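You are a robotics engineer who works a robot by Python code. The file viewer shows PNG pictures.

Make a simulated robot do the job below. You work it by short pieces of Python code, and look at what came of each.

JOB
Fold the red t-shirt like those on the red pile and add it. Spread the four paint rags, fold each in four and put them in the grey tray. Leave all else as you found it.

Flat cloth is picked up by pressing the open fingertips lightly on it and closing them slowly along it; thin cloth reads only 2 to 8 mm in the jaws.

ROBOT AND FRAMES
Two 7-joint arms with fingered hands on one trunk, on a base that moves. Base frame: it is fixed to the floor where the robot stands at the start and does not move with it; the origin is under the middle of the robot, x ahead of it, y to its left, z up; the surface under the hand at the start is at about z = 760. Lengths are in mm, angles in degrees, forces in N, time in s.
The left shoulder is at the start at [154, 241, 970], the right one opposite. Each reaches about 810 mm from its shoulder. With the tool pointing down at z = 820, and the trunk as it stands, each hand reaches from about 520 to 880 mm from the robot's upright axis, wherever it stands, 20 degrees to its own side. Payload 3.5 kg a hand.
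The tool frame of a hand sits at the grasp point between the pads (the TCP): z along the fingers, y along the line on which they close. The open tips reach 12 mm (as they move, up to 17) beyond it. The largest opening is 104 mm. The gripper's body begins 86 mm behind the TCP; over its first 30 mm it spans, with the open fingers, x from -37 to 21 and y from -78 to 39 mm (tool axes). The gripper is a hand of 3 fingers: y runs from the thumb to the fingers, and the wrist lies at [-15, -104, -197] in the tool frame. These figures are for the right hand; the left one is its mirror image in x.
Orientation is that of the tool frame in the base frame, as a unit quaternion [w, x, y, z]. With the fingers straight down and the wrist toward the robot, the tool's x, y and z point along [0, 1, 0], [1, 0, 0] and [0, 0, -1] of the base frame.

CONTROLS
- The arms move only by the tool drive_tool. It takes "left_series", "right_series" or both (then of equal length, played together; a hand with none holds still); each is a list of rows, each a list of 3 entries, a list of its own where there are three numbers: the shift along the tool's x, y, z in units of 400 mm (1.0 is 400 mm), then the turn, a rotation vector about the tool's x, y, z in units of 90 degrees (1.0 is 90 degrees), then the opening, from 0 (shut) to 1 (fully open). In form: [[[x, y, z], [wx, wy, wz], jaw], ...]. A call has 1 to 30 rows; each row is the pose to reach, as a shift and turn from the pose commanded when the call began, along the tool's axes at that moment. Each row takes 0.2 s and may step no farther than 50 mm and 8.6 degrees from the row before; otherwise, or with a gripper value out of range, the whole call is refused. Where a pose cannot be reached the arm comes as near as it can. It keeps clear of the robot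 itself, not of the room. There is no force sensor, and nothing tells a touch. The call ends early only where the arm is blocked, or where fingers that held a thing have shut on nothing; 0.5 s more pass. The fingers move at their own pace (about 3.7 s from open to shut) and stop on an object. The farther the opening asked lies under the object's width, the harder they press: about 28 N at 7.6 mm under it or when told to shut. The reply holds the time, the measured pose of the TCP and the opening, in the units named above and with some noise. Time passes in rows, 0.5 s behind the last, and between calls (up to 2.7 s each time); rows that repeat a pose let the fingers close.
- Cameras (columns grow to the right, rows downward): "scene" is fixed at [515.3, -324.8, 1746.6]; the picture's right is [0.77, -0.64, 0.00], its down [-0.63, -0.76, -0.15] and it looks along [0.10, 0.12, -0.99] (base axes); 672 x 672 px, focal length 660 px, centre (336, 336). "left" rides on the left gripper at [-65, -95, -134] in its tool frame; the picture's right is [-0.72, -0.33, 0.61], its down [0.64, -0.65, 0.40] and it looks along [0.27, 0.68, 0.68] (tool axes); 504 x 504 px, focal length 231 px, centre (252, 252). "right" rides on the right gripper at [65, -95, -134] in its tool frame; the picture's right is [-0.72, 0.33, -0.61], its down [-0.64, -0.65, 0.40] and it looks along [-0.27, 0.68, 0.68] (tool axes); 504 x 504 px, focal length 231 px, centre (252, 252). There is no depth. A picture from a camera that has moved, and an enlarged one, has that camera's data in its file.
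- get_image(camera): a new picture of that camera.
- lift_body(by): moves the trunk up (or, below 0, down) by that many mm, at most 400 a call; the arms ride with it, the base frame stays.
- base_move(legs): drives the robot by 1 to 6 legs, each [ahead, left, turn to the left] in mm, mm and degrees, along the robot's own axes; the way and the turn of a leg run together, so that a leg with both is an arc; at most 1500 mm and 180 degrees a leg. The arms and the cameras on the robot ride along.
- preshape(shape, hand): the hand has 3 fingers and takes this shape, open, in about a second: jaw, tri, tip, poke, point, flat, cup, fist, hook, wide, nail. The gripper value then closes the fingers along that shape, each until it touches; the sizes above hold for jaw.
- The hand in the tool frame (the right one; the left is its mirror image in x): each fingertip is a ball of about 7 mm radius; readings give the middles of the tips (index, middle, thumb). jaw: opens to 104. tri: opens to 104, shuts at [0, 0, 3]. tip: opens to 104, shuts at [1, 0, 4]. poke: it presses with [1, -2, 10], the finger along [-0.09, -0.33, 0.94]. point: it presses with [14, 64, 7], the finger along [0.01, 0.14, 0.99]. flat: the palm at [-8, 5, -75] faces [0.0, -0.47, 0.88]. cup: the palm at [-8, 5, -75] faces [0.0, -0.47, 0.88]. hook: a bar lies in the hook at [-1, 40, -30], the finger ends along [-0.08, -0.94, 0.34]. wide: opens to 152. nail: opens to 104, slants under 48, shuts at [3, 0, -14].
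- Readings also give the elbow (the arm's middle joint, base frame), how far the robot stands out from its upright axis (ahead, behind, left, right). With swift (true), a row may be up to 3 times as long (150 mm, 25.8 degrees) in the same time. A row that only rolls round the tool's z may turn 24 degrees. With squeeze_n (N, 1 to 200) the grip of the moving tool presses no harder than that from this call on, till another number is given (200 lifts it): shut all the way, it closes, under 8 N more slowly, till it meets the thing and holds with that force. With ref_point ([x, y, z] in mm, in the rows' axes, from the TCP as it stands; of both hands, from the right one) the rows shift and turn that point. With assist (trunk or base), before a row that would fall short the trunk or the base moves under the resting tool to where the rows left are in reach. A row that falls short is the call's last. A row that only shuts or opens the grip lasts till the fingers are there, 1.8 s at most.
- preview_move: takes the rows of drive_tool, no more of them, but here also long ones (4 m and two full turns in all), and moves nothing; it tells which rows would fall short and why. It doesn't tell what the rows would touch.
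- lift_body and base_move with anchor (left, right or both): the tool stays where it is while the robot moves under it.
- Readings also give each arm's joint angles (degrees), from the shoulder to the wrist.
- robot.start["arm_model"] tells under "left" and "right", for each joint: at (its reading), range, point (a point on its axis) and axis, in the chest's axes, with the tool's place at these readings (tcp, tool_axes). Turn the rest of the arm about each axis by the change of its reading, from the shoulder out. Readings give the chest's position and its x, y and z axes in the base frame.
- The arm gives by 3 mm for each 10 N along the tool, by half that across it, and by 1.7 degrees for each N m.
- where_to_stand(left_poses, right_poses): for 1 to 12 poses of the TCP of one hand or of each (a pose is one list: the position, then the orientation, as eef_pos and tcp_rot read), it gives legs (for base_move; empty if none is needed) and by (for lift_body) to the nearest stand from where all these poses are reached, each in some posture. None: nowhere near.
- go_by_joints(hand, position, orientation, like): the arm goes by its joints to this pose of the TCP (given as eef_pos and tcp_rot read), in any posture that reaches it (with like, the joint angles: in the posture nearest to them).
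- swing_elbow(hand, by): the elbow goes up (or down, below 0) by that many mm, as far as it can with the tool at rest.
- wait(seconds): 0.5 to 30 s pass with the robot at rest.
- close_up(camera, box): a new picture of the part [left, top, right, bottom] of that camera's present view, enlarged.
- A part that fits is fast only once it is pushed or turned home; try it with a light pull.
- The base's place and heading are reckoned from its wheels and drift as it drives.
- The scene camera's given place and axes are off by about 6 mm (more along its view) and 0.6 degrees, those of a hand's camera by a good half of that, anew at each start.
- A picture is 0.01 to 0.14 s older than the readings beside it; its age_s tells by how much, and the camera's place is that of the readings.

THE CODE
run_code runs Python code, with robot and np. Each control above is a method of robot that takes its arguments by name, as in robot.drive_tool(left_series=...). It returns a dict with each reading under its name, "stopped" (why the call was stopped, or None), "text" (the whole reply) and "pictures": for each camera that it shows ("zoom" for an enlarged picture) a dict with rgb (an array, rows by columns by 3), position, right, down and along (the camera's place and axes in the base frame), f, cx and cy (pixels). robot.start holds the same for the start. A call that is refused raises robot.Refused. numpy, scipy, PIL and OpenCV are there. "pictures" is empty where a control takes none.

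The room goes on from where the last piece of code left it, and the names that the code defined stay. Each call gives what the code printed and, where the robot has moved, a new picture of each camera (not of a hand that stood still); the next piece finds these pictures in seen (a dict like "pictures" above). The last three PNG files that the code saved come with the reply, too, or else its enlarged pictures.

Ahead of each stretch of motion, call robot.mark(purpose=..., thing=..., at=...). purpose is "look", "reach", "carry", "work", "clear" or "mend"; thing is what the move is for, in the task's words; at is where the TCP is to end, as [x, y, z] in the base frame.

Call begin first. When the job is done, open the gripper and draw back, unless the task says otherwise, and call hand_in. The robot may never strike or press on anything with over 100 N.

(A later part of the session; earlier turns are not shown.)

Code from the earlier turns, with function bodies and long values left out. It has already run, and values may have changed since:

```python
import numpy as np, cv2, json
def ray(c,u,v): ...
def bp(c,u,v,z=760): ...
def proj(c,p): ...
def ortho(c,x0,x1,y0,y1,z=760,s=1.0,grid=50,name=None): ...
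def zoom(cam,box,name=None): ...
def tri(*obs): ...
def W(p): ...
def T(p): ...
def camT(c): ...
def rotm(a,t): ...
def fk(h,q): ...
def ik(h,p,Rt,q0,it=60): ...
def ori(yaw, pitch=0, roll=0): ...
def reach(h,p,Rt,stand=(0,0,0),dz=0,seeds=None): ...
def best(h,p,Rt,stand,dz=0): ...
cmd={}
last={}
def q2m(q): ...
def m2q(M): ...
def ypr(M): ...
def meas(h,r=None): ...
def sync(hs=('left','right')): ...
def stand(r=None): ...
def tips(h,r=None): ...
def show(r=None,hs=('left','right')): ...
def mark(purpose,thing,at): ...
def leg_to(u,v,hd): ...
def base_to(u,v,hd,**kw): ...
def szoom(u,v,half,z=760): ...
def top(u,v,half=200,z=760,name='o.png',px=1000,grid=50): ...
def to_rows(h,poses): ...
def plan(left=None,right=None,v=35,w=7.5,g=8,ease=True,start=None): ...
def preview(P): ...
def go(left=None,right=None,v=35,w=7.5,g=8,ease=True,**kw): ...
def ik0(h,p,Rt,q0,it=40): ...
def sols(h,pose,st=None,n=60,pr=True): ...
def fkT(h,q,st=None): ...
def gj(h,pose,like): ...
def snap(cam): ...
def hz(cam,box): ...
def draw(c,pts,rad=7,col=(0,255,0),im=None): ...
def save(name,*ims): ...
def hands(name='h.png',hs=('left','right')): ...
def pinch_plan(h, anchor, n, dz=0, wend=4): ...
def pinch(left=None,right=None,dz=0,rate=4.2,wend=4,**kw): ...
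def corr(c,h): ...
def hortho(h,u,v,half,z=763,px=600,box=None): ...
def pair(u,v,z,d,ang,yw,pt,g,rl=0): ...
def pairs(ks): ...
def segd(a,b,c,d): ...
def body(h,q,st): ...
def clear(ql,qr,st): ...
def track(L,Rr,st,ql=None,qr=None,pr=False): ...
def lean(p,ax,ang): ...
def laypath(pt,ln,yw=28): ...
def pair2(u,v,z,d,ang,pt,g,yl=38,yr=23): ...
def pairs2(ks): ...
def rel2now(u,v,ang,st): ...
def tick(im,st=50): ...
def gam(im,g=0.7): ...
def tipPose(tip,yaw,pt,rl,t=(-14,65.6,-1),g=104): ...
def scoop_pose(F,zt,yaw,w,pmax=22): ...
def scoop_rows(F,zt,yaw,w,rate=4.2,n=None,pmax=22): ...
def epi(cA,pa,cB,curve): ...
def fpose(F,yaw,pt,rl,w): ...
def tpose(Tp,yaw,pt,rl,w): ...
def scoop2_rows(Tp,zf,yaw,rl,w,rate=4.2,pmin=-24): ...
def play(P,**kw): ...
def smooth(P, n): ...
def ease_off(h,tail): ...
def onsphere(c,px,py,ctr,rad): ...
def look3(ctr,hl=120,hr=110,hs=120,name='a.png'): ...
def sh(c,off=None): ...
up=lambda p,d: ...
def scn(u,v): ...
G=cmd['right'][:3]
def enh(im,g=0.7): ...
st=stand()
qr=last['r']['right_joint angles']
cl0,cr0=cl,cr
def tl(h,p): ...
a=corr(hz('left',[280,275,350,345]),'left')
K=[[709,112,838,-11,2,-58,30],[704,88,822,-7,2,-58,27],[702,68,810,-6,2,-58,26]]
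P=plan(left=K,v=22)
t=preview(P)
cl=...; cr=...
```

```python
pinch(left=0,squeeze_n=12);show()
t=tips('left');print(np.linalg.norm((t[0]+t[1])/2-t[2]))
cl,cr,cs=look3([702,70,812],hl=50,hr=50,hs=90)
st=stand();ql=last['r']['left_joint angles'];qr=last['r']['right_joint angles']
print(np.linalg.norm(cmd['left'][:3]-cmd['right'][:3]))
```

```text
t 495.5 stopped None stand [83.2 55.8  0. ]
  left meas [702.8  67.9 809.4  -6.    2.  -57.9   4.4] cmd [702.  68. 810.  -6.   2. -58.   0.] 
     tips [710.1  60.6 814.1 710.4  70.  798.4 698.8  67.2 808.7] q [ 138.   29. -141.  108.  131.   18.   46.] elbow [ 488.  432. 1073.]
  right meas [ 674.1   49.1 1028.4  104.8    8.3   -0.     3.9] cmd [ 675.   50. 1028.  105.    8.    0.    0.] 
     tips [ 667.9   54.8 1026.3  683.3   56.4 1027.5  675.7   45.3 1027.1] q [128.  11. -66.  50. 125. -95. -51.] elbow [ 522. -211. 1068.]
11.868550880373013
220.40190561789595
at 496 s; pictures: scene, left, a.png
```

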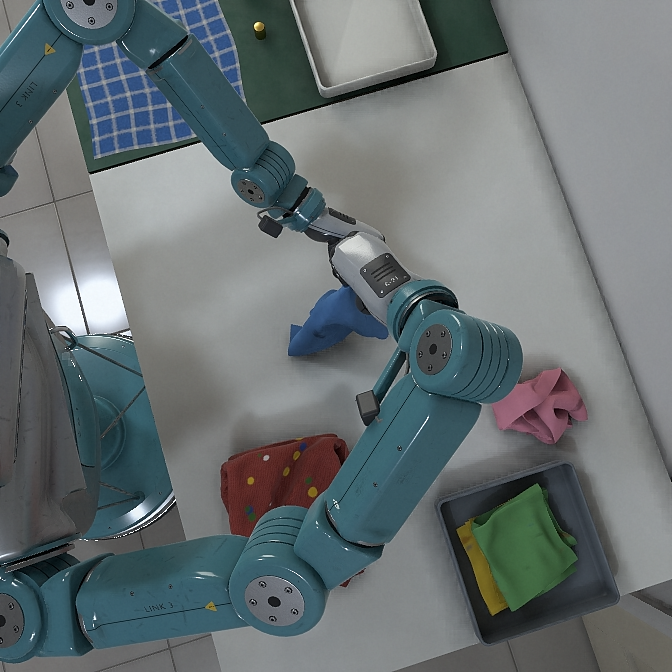

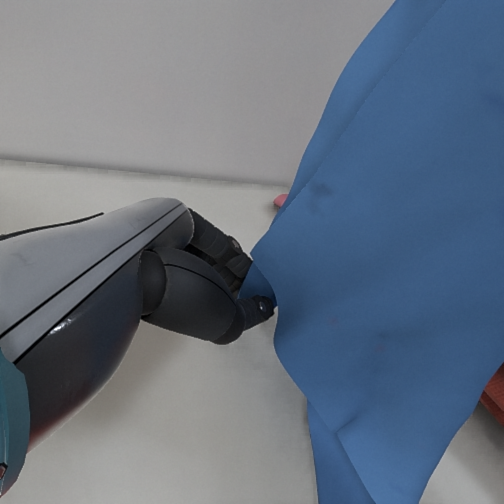

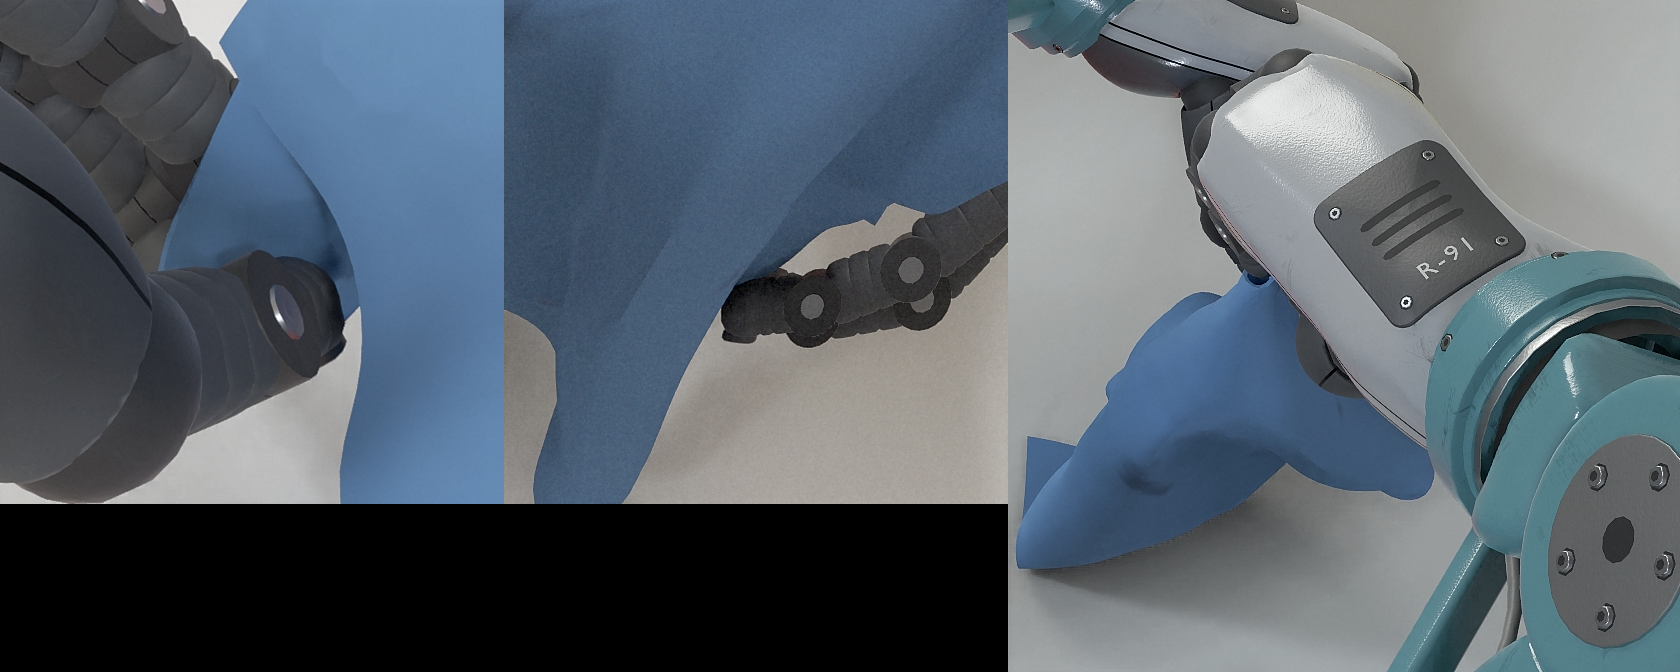

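```python
RK=np.array([[668,50,1028,104,9,0,0],[630,48,1036,99,13,0,0],[570,44,1040,92,17,0,0],[520,42,1035,86,20,0,0]],float)
D=np.array([[66,42,-200],[66,125,-157],[35,190,-85],[8,210,0]],float);print(np.linalg.norm(D,axis=1))
LK=np.c_[RK[:,:3]+D,[[-10,2,-50,0],[-18,2,-32,0],[-25,2,-12,0],[-28,2,4,0]]]
P=plan(left=LK,right=RK,v=26,w=6)
print(len(P['left']),np.linalg.norm(P['left'][:,:3]-P['right'][:,:3],axis=1).round())
print(track(P['left'],P['right'],st,ql=ql,qr=qr));t=preview(P);print(t[:400])
```

```text
[214.8 211.3 211.1 210.2]
17 [219. 216. 211. 210. 210. 211. 211. 211. 212. 212. 212. 211. 210. 209. 209. 210. 210.]
(0, 12, 98)
every row is in reach
left fingertips at the last pose, as now bent (base frame): [[585.0, 18.0, 1031.0], [597.0, 30.0, 1033.0], [582.0, 31.0, 1033.0]]
right fingertips at the last pose, as now bent (base frame): [[494.0, -153.0, 1035.0], [507.0, -162.0, 1035.0], [495.0, -166.0, 1033.0]]
at 496 s; pictures: scene
```

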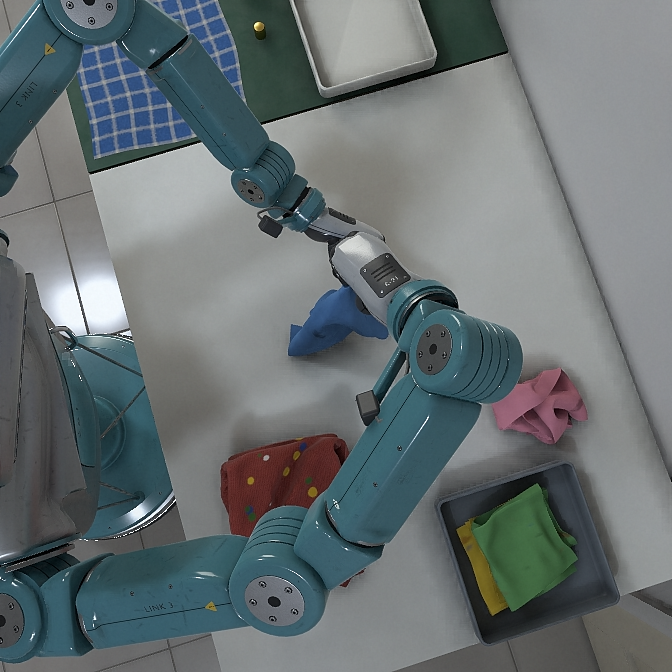

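```python
mark('work','blue rag',[524,147,1035])
play(P);show()
s=szoom(520,150,190,930)
save('a.png',gam(snap('left')['rgb'],0.75),gam(snap('right')['rgb'],0.7),gam(s['rgb'],0.8))
```

```text
t 499.6 stopped None stand [83.2 55.9  0. ]
  left meas [ 528.7  250.9 1034.   -27.7    1.9    3.9    4.4] cmd [ 528.  252. 1035.  -28.    2.    4.    0.] 
     tips [ 532.9  240.8 1030.7  539.3  257.6 1033.   525.3  252.7 1032.7] q [153.  59. -77. 125. 107. -89.  44.] elbow [ 366.  543. 1099.]
  right meas [ 519.3   41.2 1035.5   86.    20.     0.     3.9] cmd [ 520.   42. 1035.   86.   20.    0.    0.] 
     tips [ 515.3   48.9 1034.9  530.4   45.2 1035.5  519.7   37.4 1033.4] q [126.  42. -62. 115. 120. -60.  -3.] elbow [ 469. -361. 1046.]
at 502 s; pictures: scene, right, left, a.png
```

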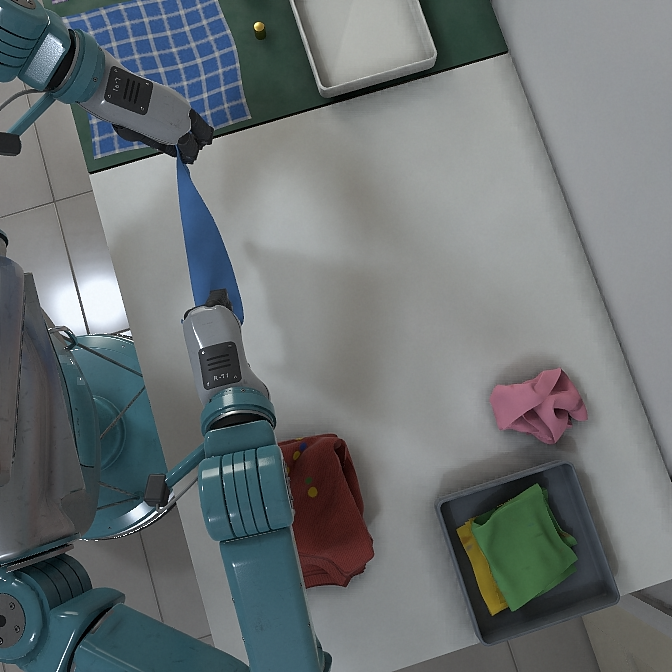

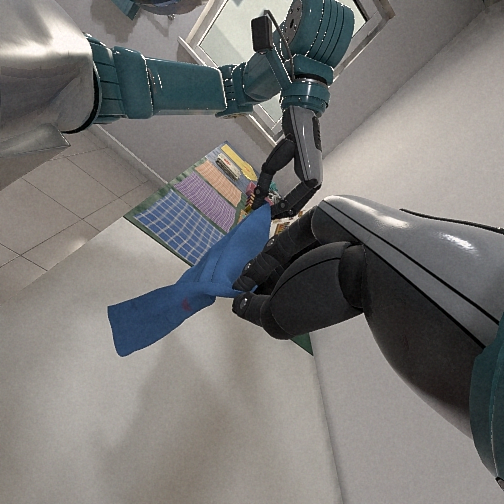

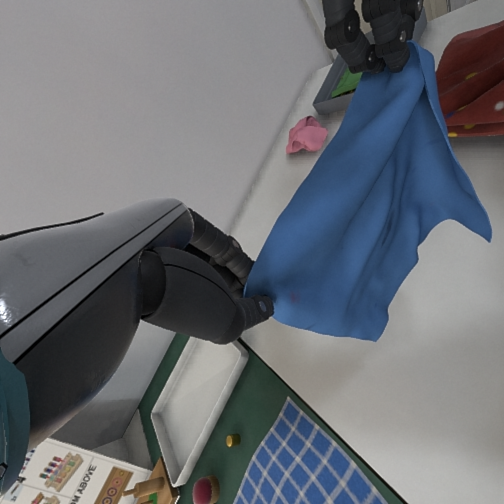

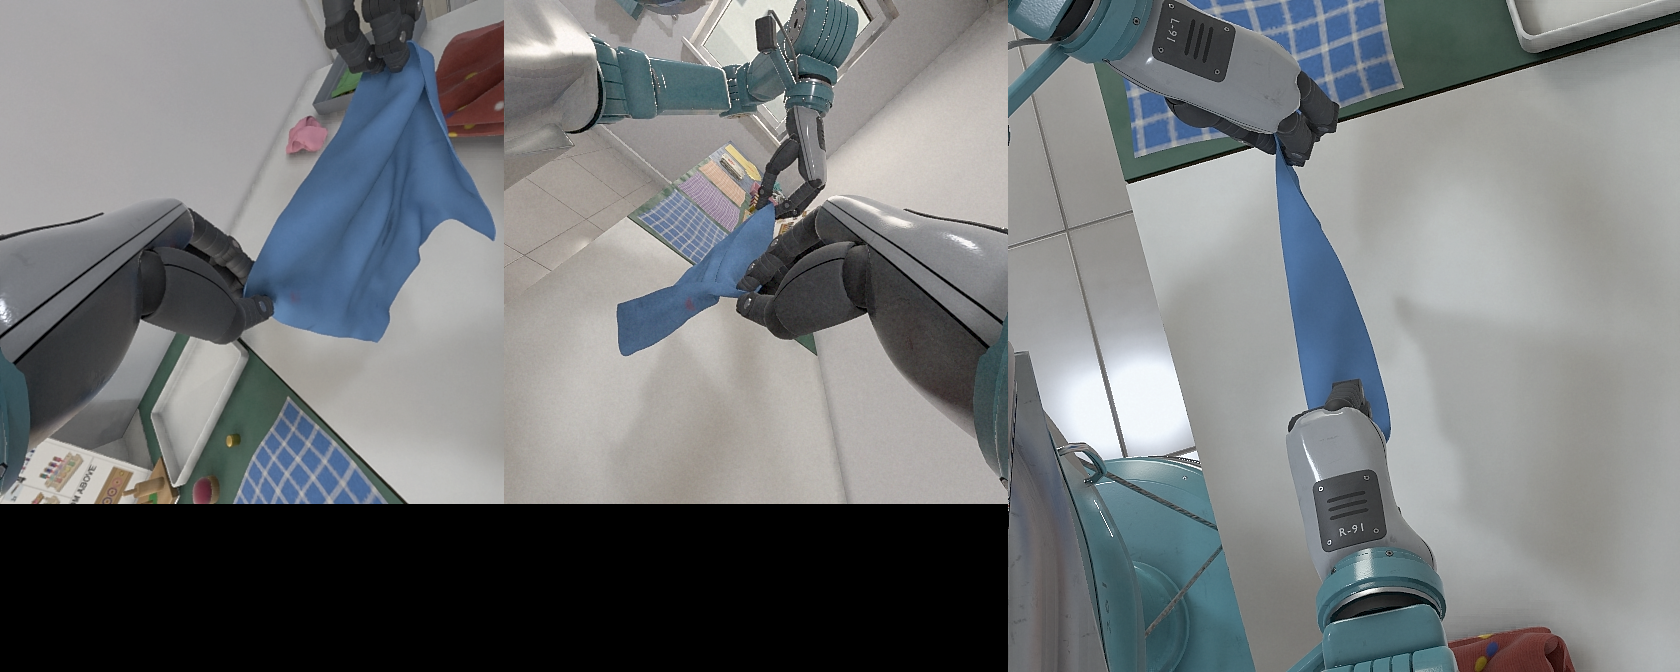

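```python
cl=snap('left');cr=snap('right')
save('a.png',enh(corr(hz('left',[230,30,504,354]),'left')['rgb'],0.8),enh(corr(hz('right',[90,190,290,390]),'right')['rgb'],0.7))
print(tri((cl,493,240),(cr,118,356)),tri((cl,493,240),(cr,113,303)))
print(tri((cl,377,341),(cr,190,266)))
print(onsphere(cl,377,341,cmd['left'][:3],225),onsphere(cl,493,240,cmd['right'][:3],200))
ql=last['r']['left_joint angles'];qr=last['r']['right_joint angles']
prof=np.array([(530,987),(572,958),(635,900),(702,834),(748,799),(783,781)],float)
LK=[[u+d,252,z,-28,pt,rl,0] for (u,z),d,pt,rl in zip(prof,[6,6,6,6,6,6],[2,0,-3,-7,-10,-12],[4,3,2,0,0,0])]
RK=[[u-d,42,z+e,86,pt,rl,0] for (u,z),d,e,pt,rl in zip(prof,[4,6,8,10,12,12],[0,0,0,0,0,0],[20,20,20,20,20,20],[0,0,0,0,0,0])]
P=plan(left=LK,right=RK,v=26,w=6)
print(len(P['left']),track(P['left'],P['right'],st,ql=ql,qr=qr));t=preview(P);print(t[:400])
```

```text
(array([474.7,  80.7, 820.3]), [23.1, 23.1]) (array([449. , 104.7, 869.7]), [4.1, 4.1])
(array([506.4, 242.4, 870.6]), [9.9, 9.9])
[array([ 390.4,  229. , 1211.5]), array([514.7, 244.3, 810.5])] [array([ 415.2,  202. , 1093.4]), array([446.4,  99.5, 858.1])]
16 (0, 13, 141)
every row is in reach
left fingertips at the last pose, as now bent (base frame): [[825.0, -81.0, 776.0], [837.0, -69.0, 777.0], [822.0, -69.0, 780.0]]
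right fingertips at the last pose, as now bent (base frame): [[726.0, -250.0, 781.0], [739.0, -259.0, 781.0], [726.0, -262.0, 779.0]]
at 502 s; pictures: scene, a.png
```

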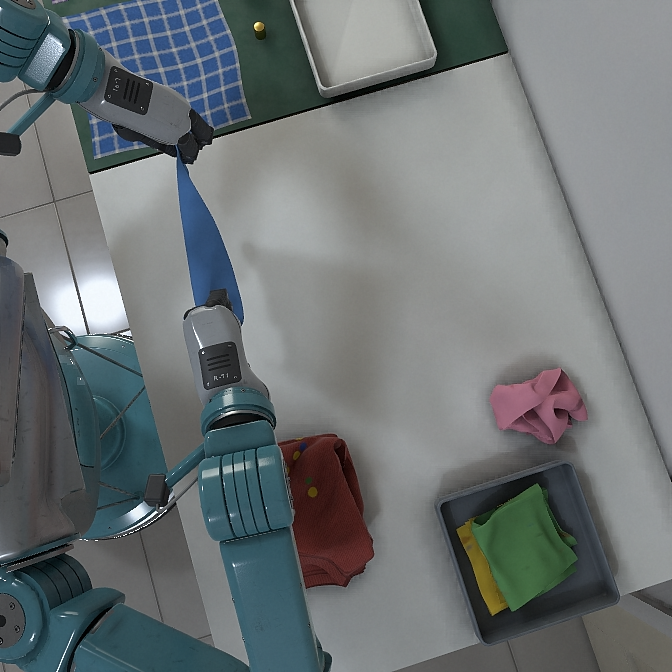

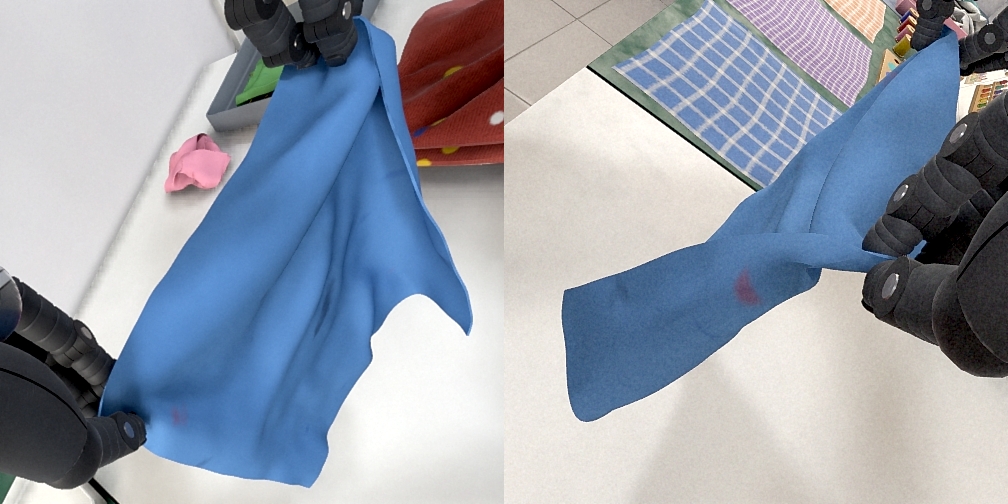

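```python
mark('work','blue rag',[777,147,781])
P=plan(left=[[532,252,1002,-28,2,4,0]],right=[[522,42,1006,103,34,-32,0]],v=26,w=6)
print(len(P['left']),track(P['left'],P['right'],st,ql=ql,qr=qr));t=preview(P);print(t[:100])
if 'short' not in t:
    play(P);show()
    save('a.png',enh(corr(hz('left',[230,30,504,354]),'left')['rgb'],0.8),enh(corr(hz('right',[60,190,300,430]),'right')['rgb'],0.7),gam(szoom(520,150,190,930)['rgb'],0.8))
```

```text
7 (0, 7, 142)
every row is in reach
left fingertips at the last pose, as now bent (base frame): [[589.0, 17.0, 998
t 503.8 stopped None stand [83.2 55.8  0. ]
  left meas [ 532.5  250.8 1001.2  -27.7    1.9    3.8    4.4] cmd [ 532.  252. 1002.  -28.    2.    4.    0.] 
     tips [ 536.6  240.8  997.9  543.1  257.6 1000.1  529.   252.6  999.9] q [146.  61. -74. 130. 103. -88.  46.] elbow [ 372.  550. 1077.]
  right meas [ 521.6   40.9 1006.5  102.9   34.1  -31.9    3.9] cmd [ 522.   42. 1006.  103.   34.  -32.    0.] 
     tips [ 517.6   48.5 1006.1  531.1   44.4 1012.6  523.3   37.7 1003.9] q [112.  56. -61. 137.  98. -34. -12.] elbow [ 427. -415.  990.]
at 505 s; pictures: scene, right, left, a.png
```

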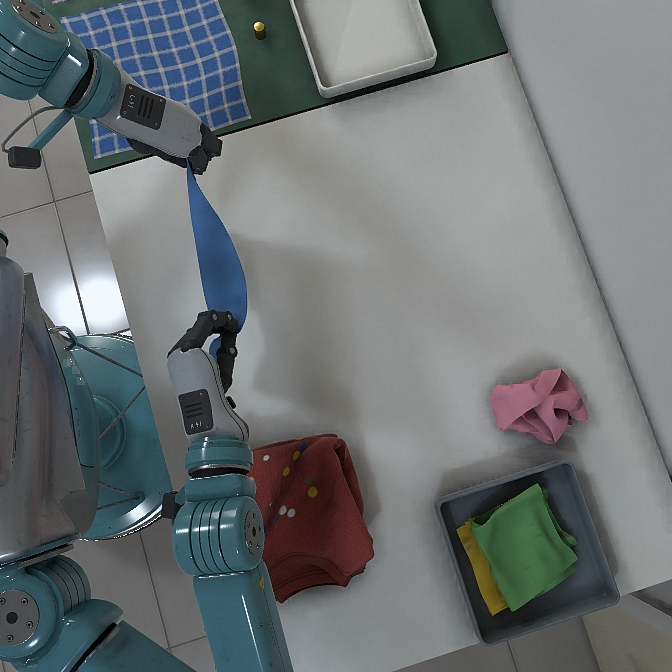

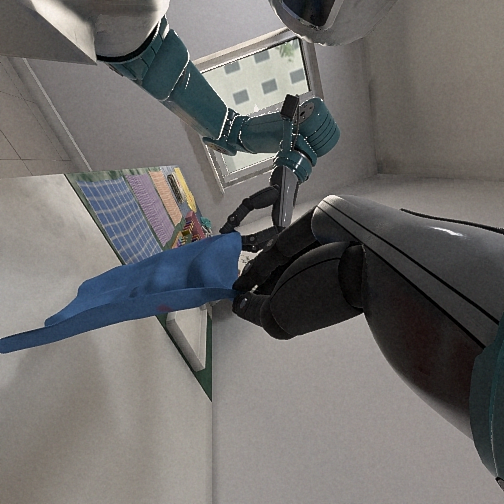

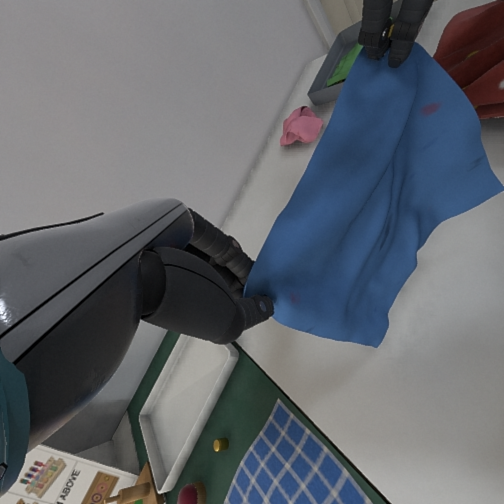

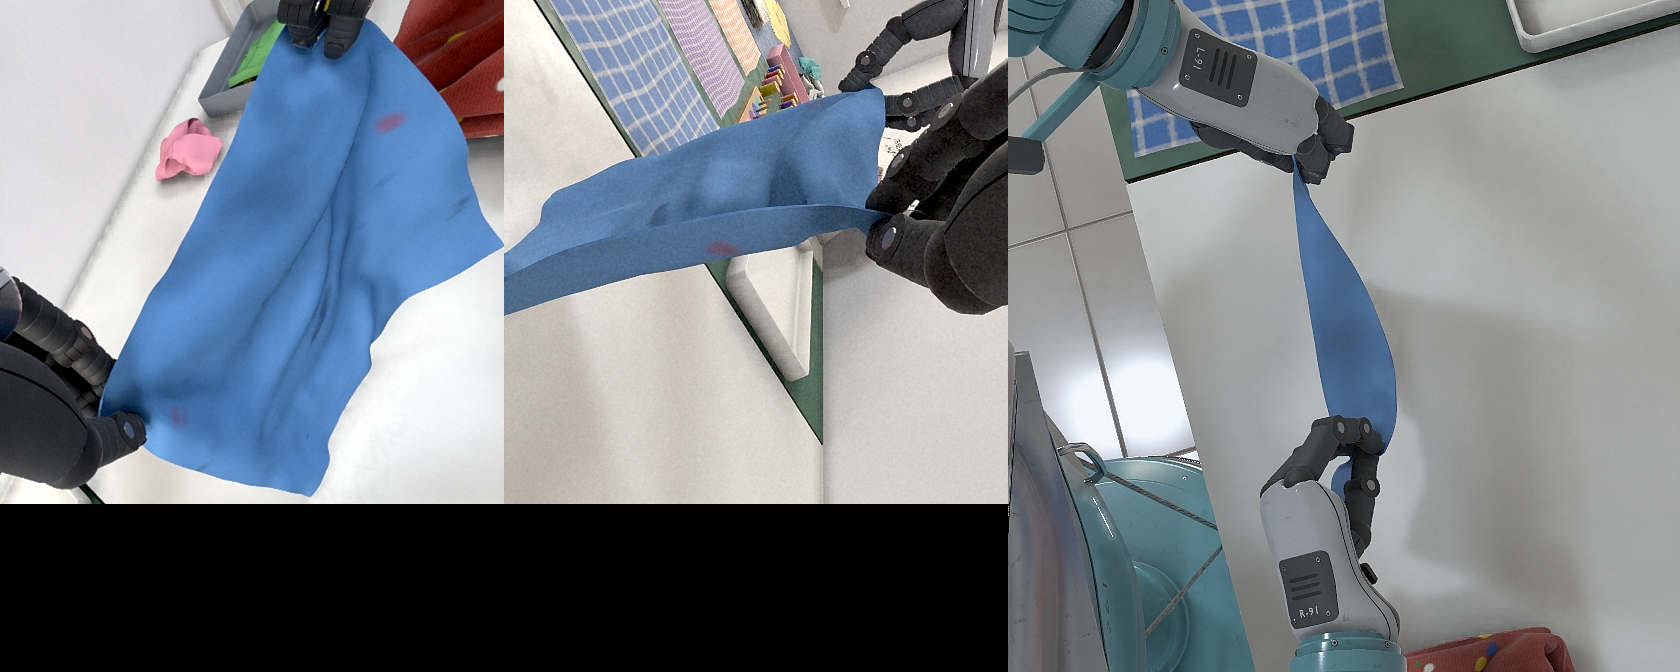

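```python
ql=last['r']['left_joint angles'];qr=last['r']['right_joint angles']
prof=np.array([(542,982),(578,955),(638,899),(704,834),(750,799),(785,781)],float)
LK=[[u+d,252,z,-28,pt,rl,0] for (u,z),d,pt,rl in zip(prof,[5,6,6,6,6,6],[2,0,-3,-7,-10,-12],[4,3,2,0,0,0])]
RK=[[u-d,42,z+e,yw,pt,rl,0] for (u,z),d,e,yw,pt,rl in zip(prof,[6,7,8,10,12,12],[2,2,1,0,0,0],[102,100,96,92,88,86],[33,31,27,23,20,18],[-31,-28,-22,-13,-7,-3])]
P=plan(left=LK,right=RK,v=26,w=6)
print(len(P['left']),track(P['left'],P['right'],st,ql=ql,qr=qr));t=preview(P);print(t[:100])
if 'short' not in t:
    play(P);show()
    cs=top(690,140,190)
```

```text
15 (0, 8, 143)
every row is in reach
left fingertips at the last pose, as now bent (base frame): [[827.0, -82.0, 77
t 508.2 stopped None stand [83.2 55.9  0. ]
  left meas [791.1 252.  780.1 -27.9 -11.9   0.1   4.4] cmd [791. 252. 781. -28. -12.   0.   0.] 
     tips [794.3 242.2 775.4 801.2 258.9 776.9 787.5 253.8 779.7] q [114.  32. -90.  69.  87. -67.  10.] elbow [504. 438. 985.]
  right meas [772.2  41.1 781.2  85.8  18.   -3.1   3.9] cmd [773.  42. 781.  86.  18.  -3.   0.] 
     tips [768.4  48.8 780.1 783.3  44.8 781.6 772.5  37.1 779.2] q [ 99.  20. -71.  58. 116. -60. -61.] elbow [ 524. -259.  919.]
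at 508 s; pictures: scene, right, left, o.png
```

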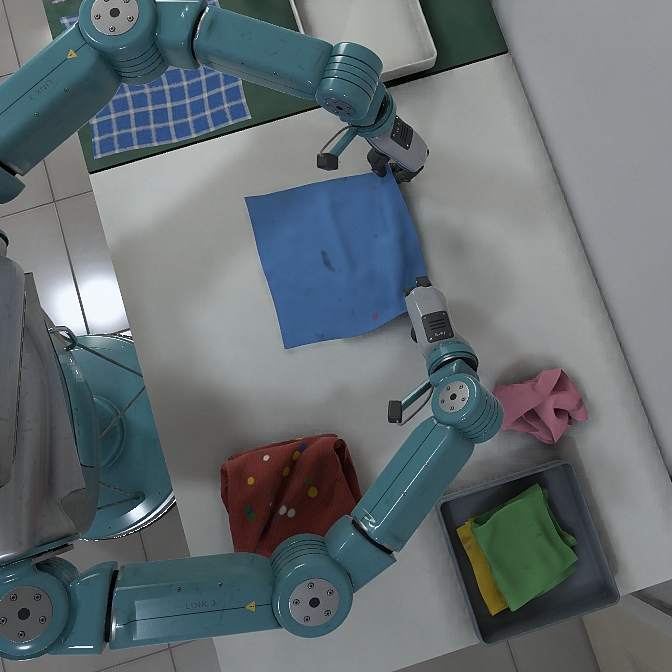

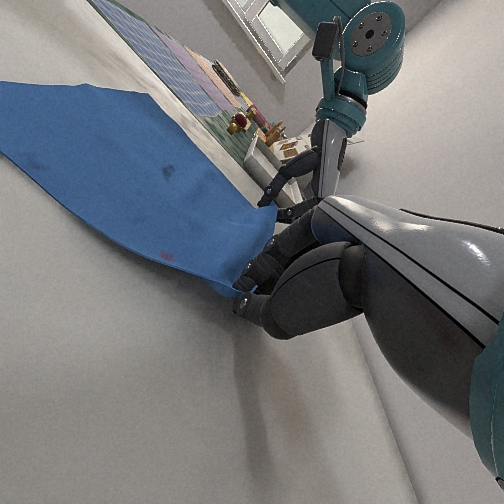

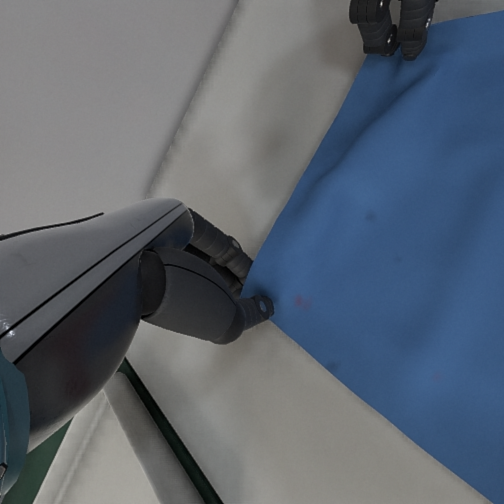

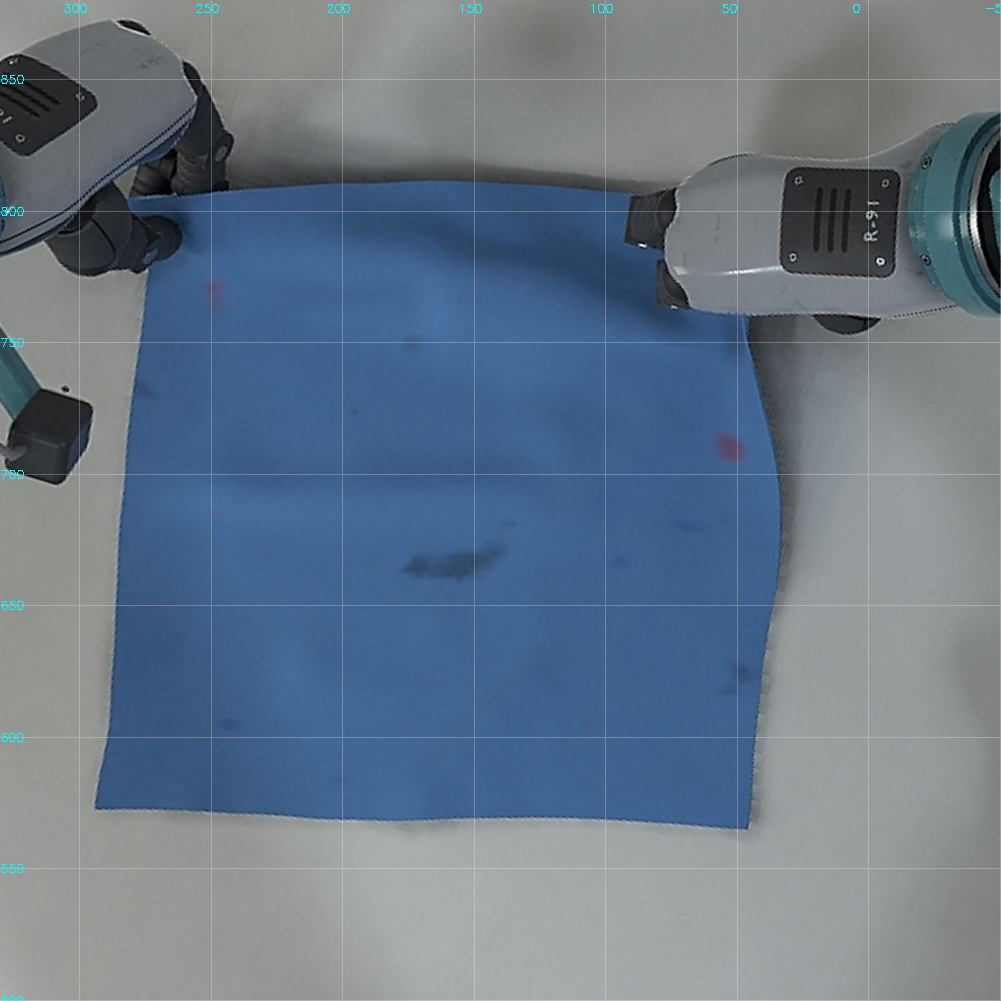

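```python
mark('clear','blue rag',[790,140,820])
L0=cmd['left'].copy();R0_=cmd['right'].copy()
rel={'left':np.array([L0+[2,0,0,0,0,0,6],L0+[6,-2,0,0,0,0,12],L0+[10,-3,-1,0,0,0,18],L0+[15,-3,-1,0,0,0,24],L0+[23,-2,-1,0,0,0,28],L0+[30,-1,4,0,0,0,30]]),
     'right':np.array([R0_+[1,-4,0,0,-1,0,6],R0_+[2,-9,-1,0,-3,0,12],R0_+[3,-14,-2,0,-6,0,18],R0_+[3,-20,-2,0,-9,0,24],R0_+[3,-27,-1,0,-11,0,28],R0_+[3,-32,5,0,-12,0,30]])}
play(rel)
mark('reach','blue rag',[586,162,769])
GL=np.array(tpose((565,269,765),-15,2,0,36));GR=np.array(tpose((557,60,765),15,2,0,36));GL[2]=GR[2]=769
print(GL,GR)
P=plan(left=[[812,252,812,-27,-9,0,32],[700,258,840,-21,-2,0,36],up(GL,28)],right=[[768,12,815,78,5,-2,32],[690,40,845,45,3,0,36],up(GR,28)],v=35)
print(len(P['left']),track(P['left'],P['right'],st,ql=last['r']['left_joint angles'],qr=last['r']['right_joint angles']));t=preview(P);print(t[:100])
if 'short' not in t:
    play(P);show()
    cs=top(690,160,170)
    save('a.png',hortho('left',580,270,50),hortho('right',575,58,50))
```

```text
[589.5 262.4 769.  -15.    2.    0.   36. ] [581.5  66.6 769.   15.    2.    0.   36. ]
11 (0, 3, 66)
every row is in reach
left fingertips at the last pose, as now bent (base frame): [[659.0, -4.0, 793
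t 512.6 stopped None stand [83.2 55.8  0. ]
  left meas [589.2 262.2 796.4 -15.    1.9  -0.   33.8] cmd [589.5 262.4 797.  -15.    2.    0.   36. ] 
     tips [611.1 250.  793.5 616.6 266.7 792.9 565.7 269.5 792.6] q [118.  66. -93. 140.  59. -71.  65.] elbow [381. 565. 989.]
  right meas [580.9  65.6 797.5  14.8   2.4   0.2  35.6] cmd [581.5  66.6 797.   15.    2.    0.   36. ] 
     tips [603.2  78.1 794.8 608.1  61.6 794.6 556.4  59.4 793.1] q [124.  19. -98. 126.  58. -83.  97.] elbow [ 524. -250. 1034.]
at 513 s; pictures: scene, right, left, o.png, a.png
```

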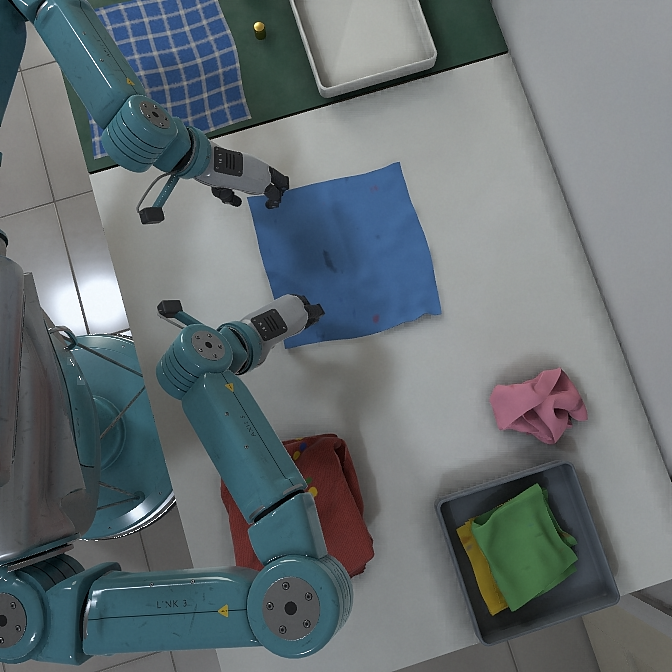

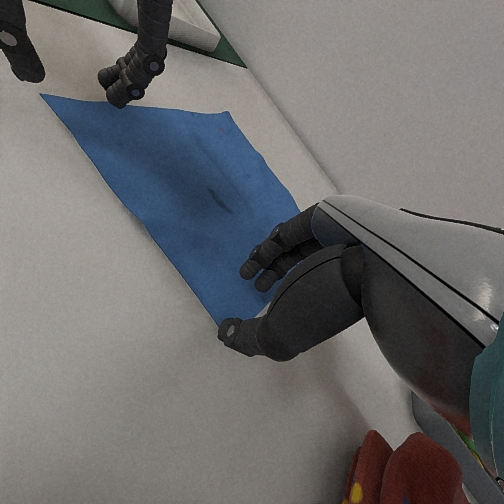

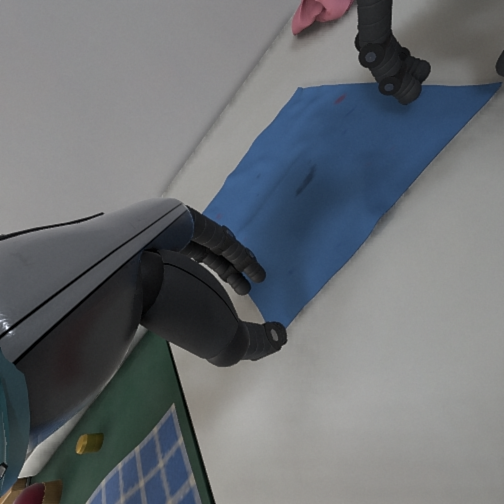

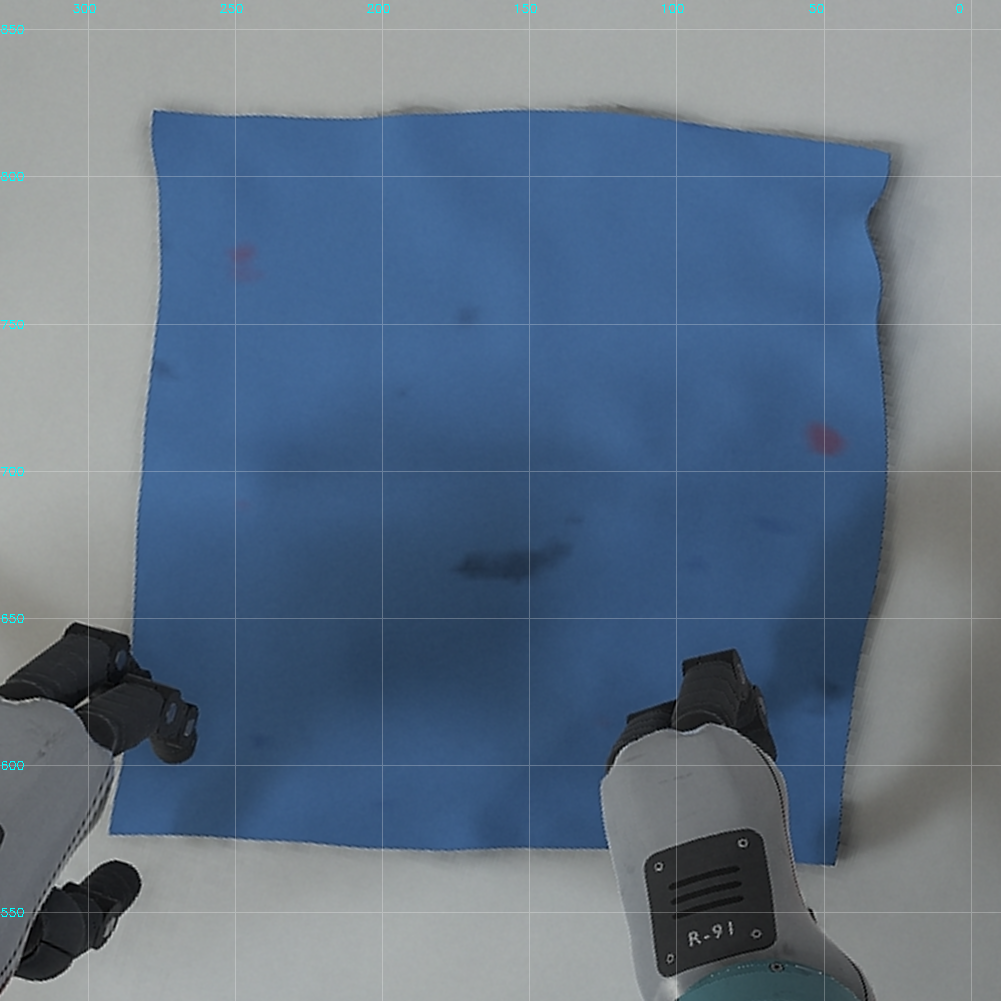

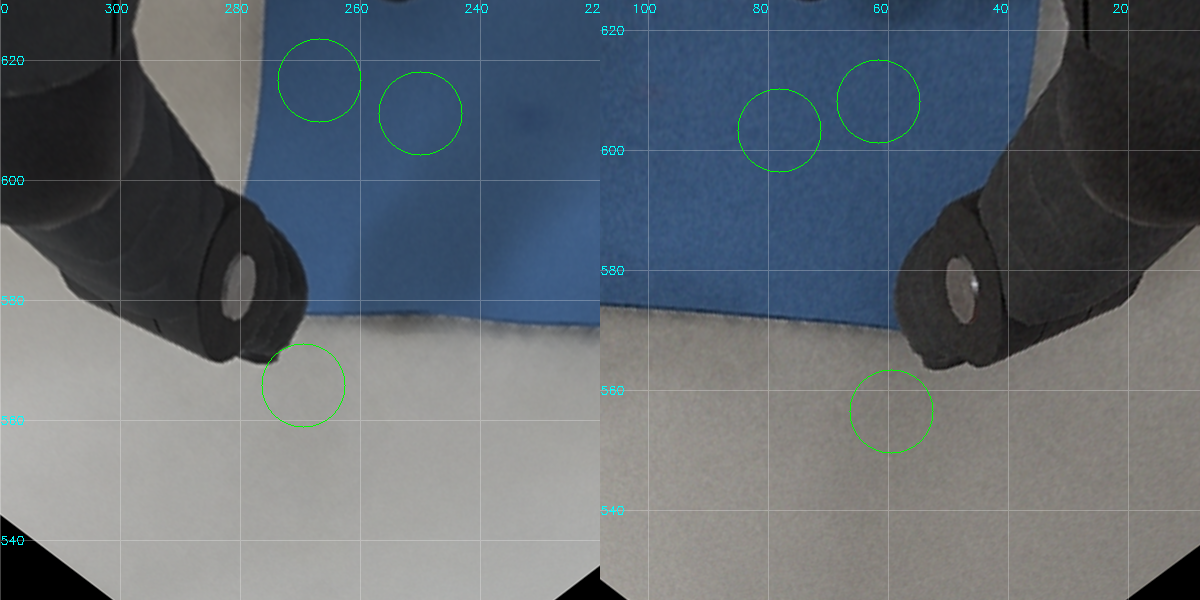

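```python
GL=np.array(tpose((568.5,264,765),-15,2,0,36));GR=np.array(tpose((561,59,765),15,2,0,36));GL[2]=GR[2]=769
mark('reach','blue rag',(GL+GR)/2)
go(left=[up(GL,8),GL],right=[up(GR,8),GR],v=14)
pinch(left=1,right=1,dz=-0.6,squeeze_n=10);show()
A0={h:cmd[h].copy() for h in cmd}
mark('work','blue rag',(A0['left']+A0['right'])/2+[165,-10,17,0,0,0,0])
play({h:ease_off(h,[(3,0,15),(8,-0.5,23),(14,-1,30)]) for h in('left','right')});show()
save('a.png',enh(corr(hz('left',[170,200,350,380]),'left')['rgb'],0.8),enh(corr(hz('right',[154,200,334,380]),'right')['rgb'],0.7))
```

```text
t 516.2 stopped None stand [83.2 55.9  0. ]
  left meas [608.2 253.  771.1 -15.1   2.    0.   10.8] cmd [608.5 253.3 769.  -15.    2.    0.    0. ] 
     tips [614.  245.6 768.6 619.7 261.5 769.8 601.  253.4 770. ] q [115.  63. -96. 136.  54. -68.  66.] elbow [398. 554. 981.]
  right meas [599.1  69.6 771.   15.    2.2   0.2  10.1] cmd [601.   69.7 769.   15.    2.    0.    0. ] 
     tips [605.9  76.4 768.9 611.1  61.7 768.  594.   70.  770.5] q [ 120.   18. -100.  122.   53.  -80.   95.] elbow [ 529. -248. 1015.]
t 517.8 stopped None stand [83.2 55.8  0. ]
  left meas [622.4 252.1 798.8 -15.1   1.8   0.    2.3] cmd [622.5 252.3 799.  -15.    2.    0.    0. ] 
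     tips [627.7 244.1 794.7 630.3 261.  796.4 615.2 254.4 796.1] q [118.  61. -93. 133.  60. -70.  63.] elbow [404. 550. 991.]
  right meas [614.3  68.2 799.6  15.    2.1   0.1   9.4] cmd [615.   68.7 799.   15.    2.    0.    0. ] 
     tips [620.9  76.7 797.3 626.2  60.3 796.6 609.1  68.6 799.1] q [124.  19. -98. 119.  59. -79.  91.] elbow [ 524. -252. 1033.]
at 518 s; pictures: scene, right, left, a.png
```

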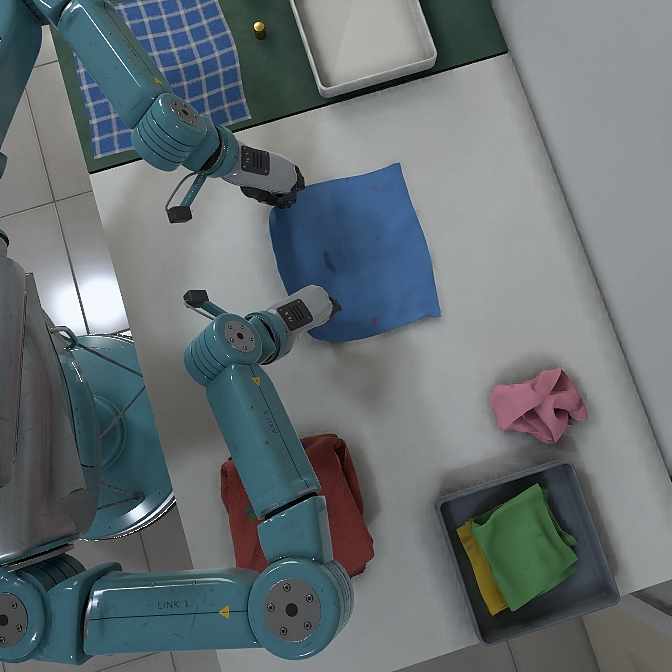

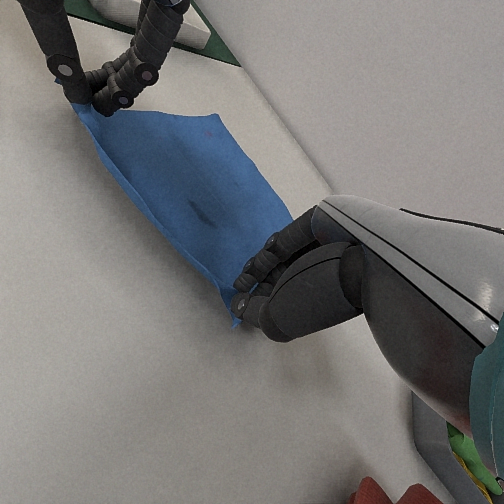

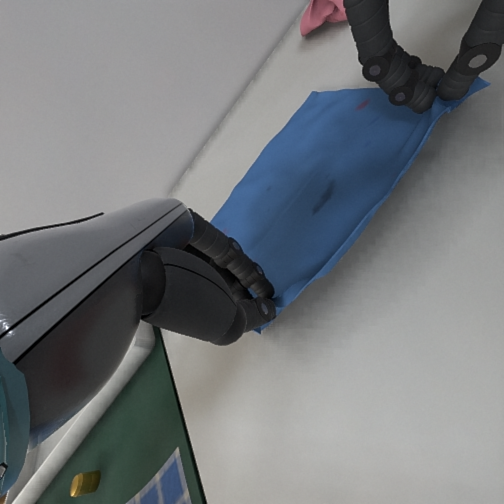

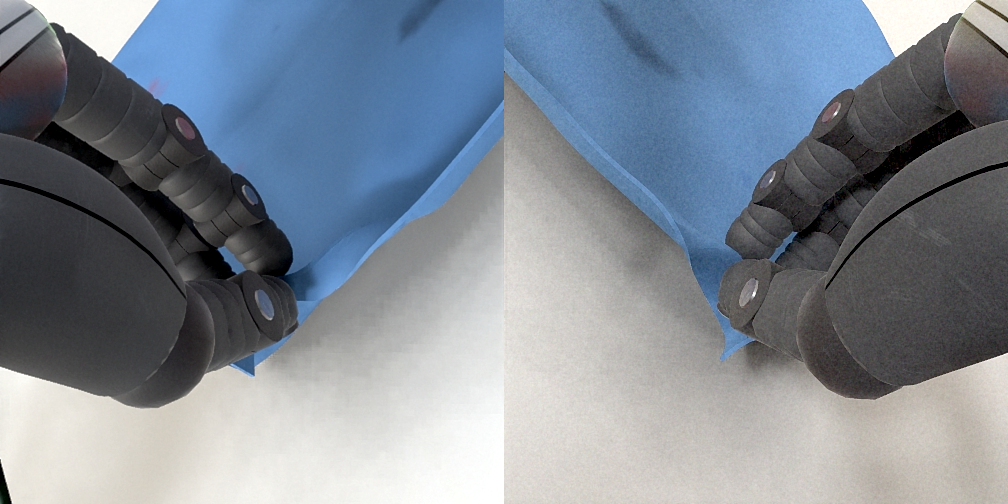

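```python
arc=[(43,828,0),(88,842,-4),(132,826,-9),(163,787,-14)]
def arcK(h,dvend,extra=0): 
    a=A0[h];return [[a[0]+du*(1+extra/163),a[1]+dvend*du/163,z,a[3],pt,0,0] for du,z,pt in arc]
P=plan(left=arcK('left',-9,2),right=arcK('right',-11,-2),v=22);t=preview(P);print(t[:100])
if 'short' not in t:
    play(P);show()
    cs=top(740,150,150)
    save('a.png',enh(corr(hz('left',[170,200,350,380]),'left')['rgb'],0.8),enh(corr(hz('right',[154,200,334,380]),'right')['rgb'],0.7))
```

```text
every row is in reach
left fingertips at the last pose, as now bent (base frame): [[809.0, -81.0, 78
t 520.3 stopped None stand [83.2 55.8  0. ]
  left meas [773.7 244.2 786.3 -14.7 -14.   -0.    2.8] cmd [773.5 244.3 787.  -15.  -14.    0.    0. ] 
     tips [777.7 236.5 780.4 780.8 253.7 783.4 766.1 246.5 785.7] q [117.  33. -94.  76.  83. -70.  30.] elbow [502. 441. 998.]
  right meas [760.9  57.9 787.5  15.1 -13.8  -0.    9.4] cmd [762.   58.7 787.   15.  -14.    0.    0. ] 
     tips [766.6  66.2 783.  771.8  49.7 782.1 755.8  58.3 788.4] q [118.   7. -94.  64.  81. -73.  44.] elbow [ 538. -189. 1003.]
at 520 s; pictures: scene, right, left, o.png, a.png
```

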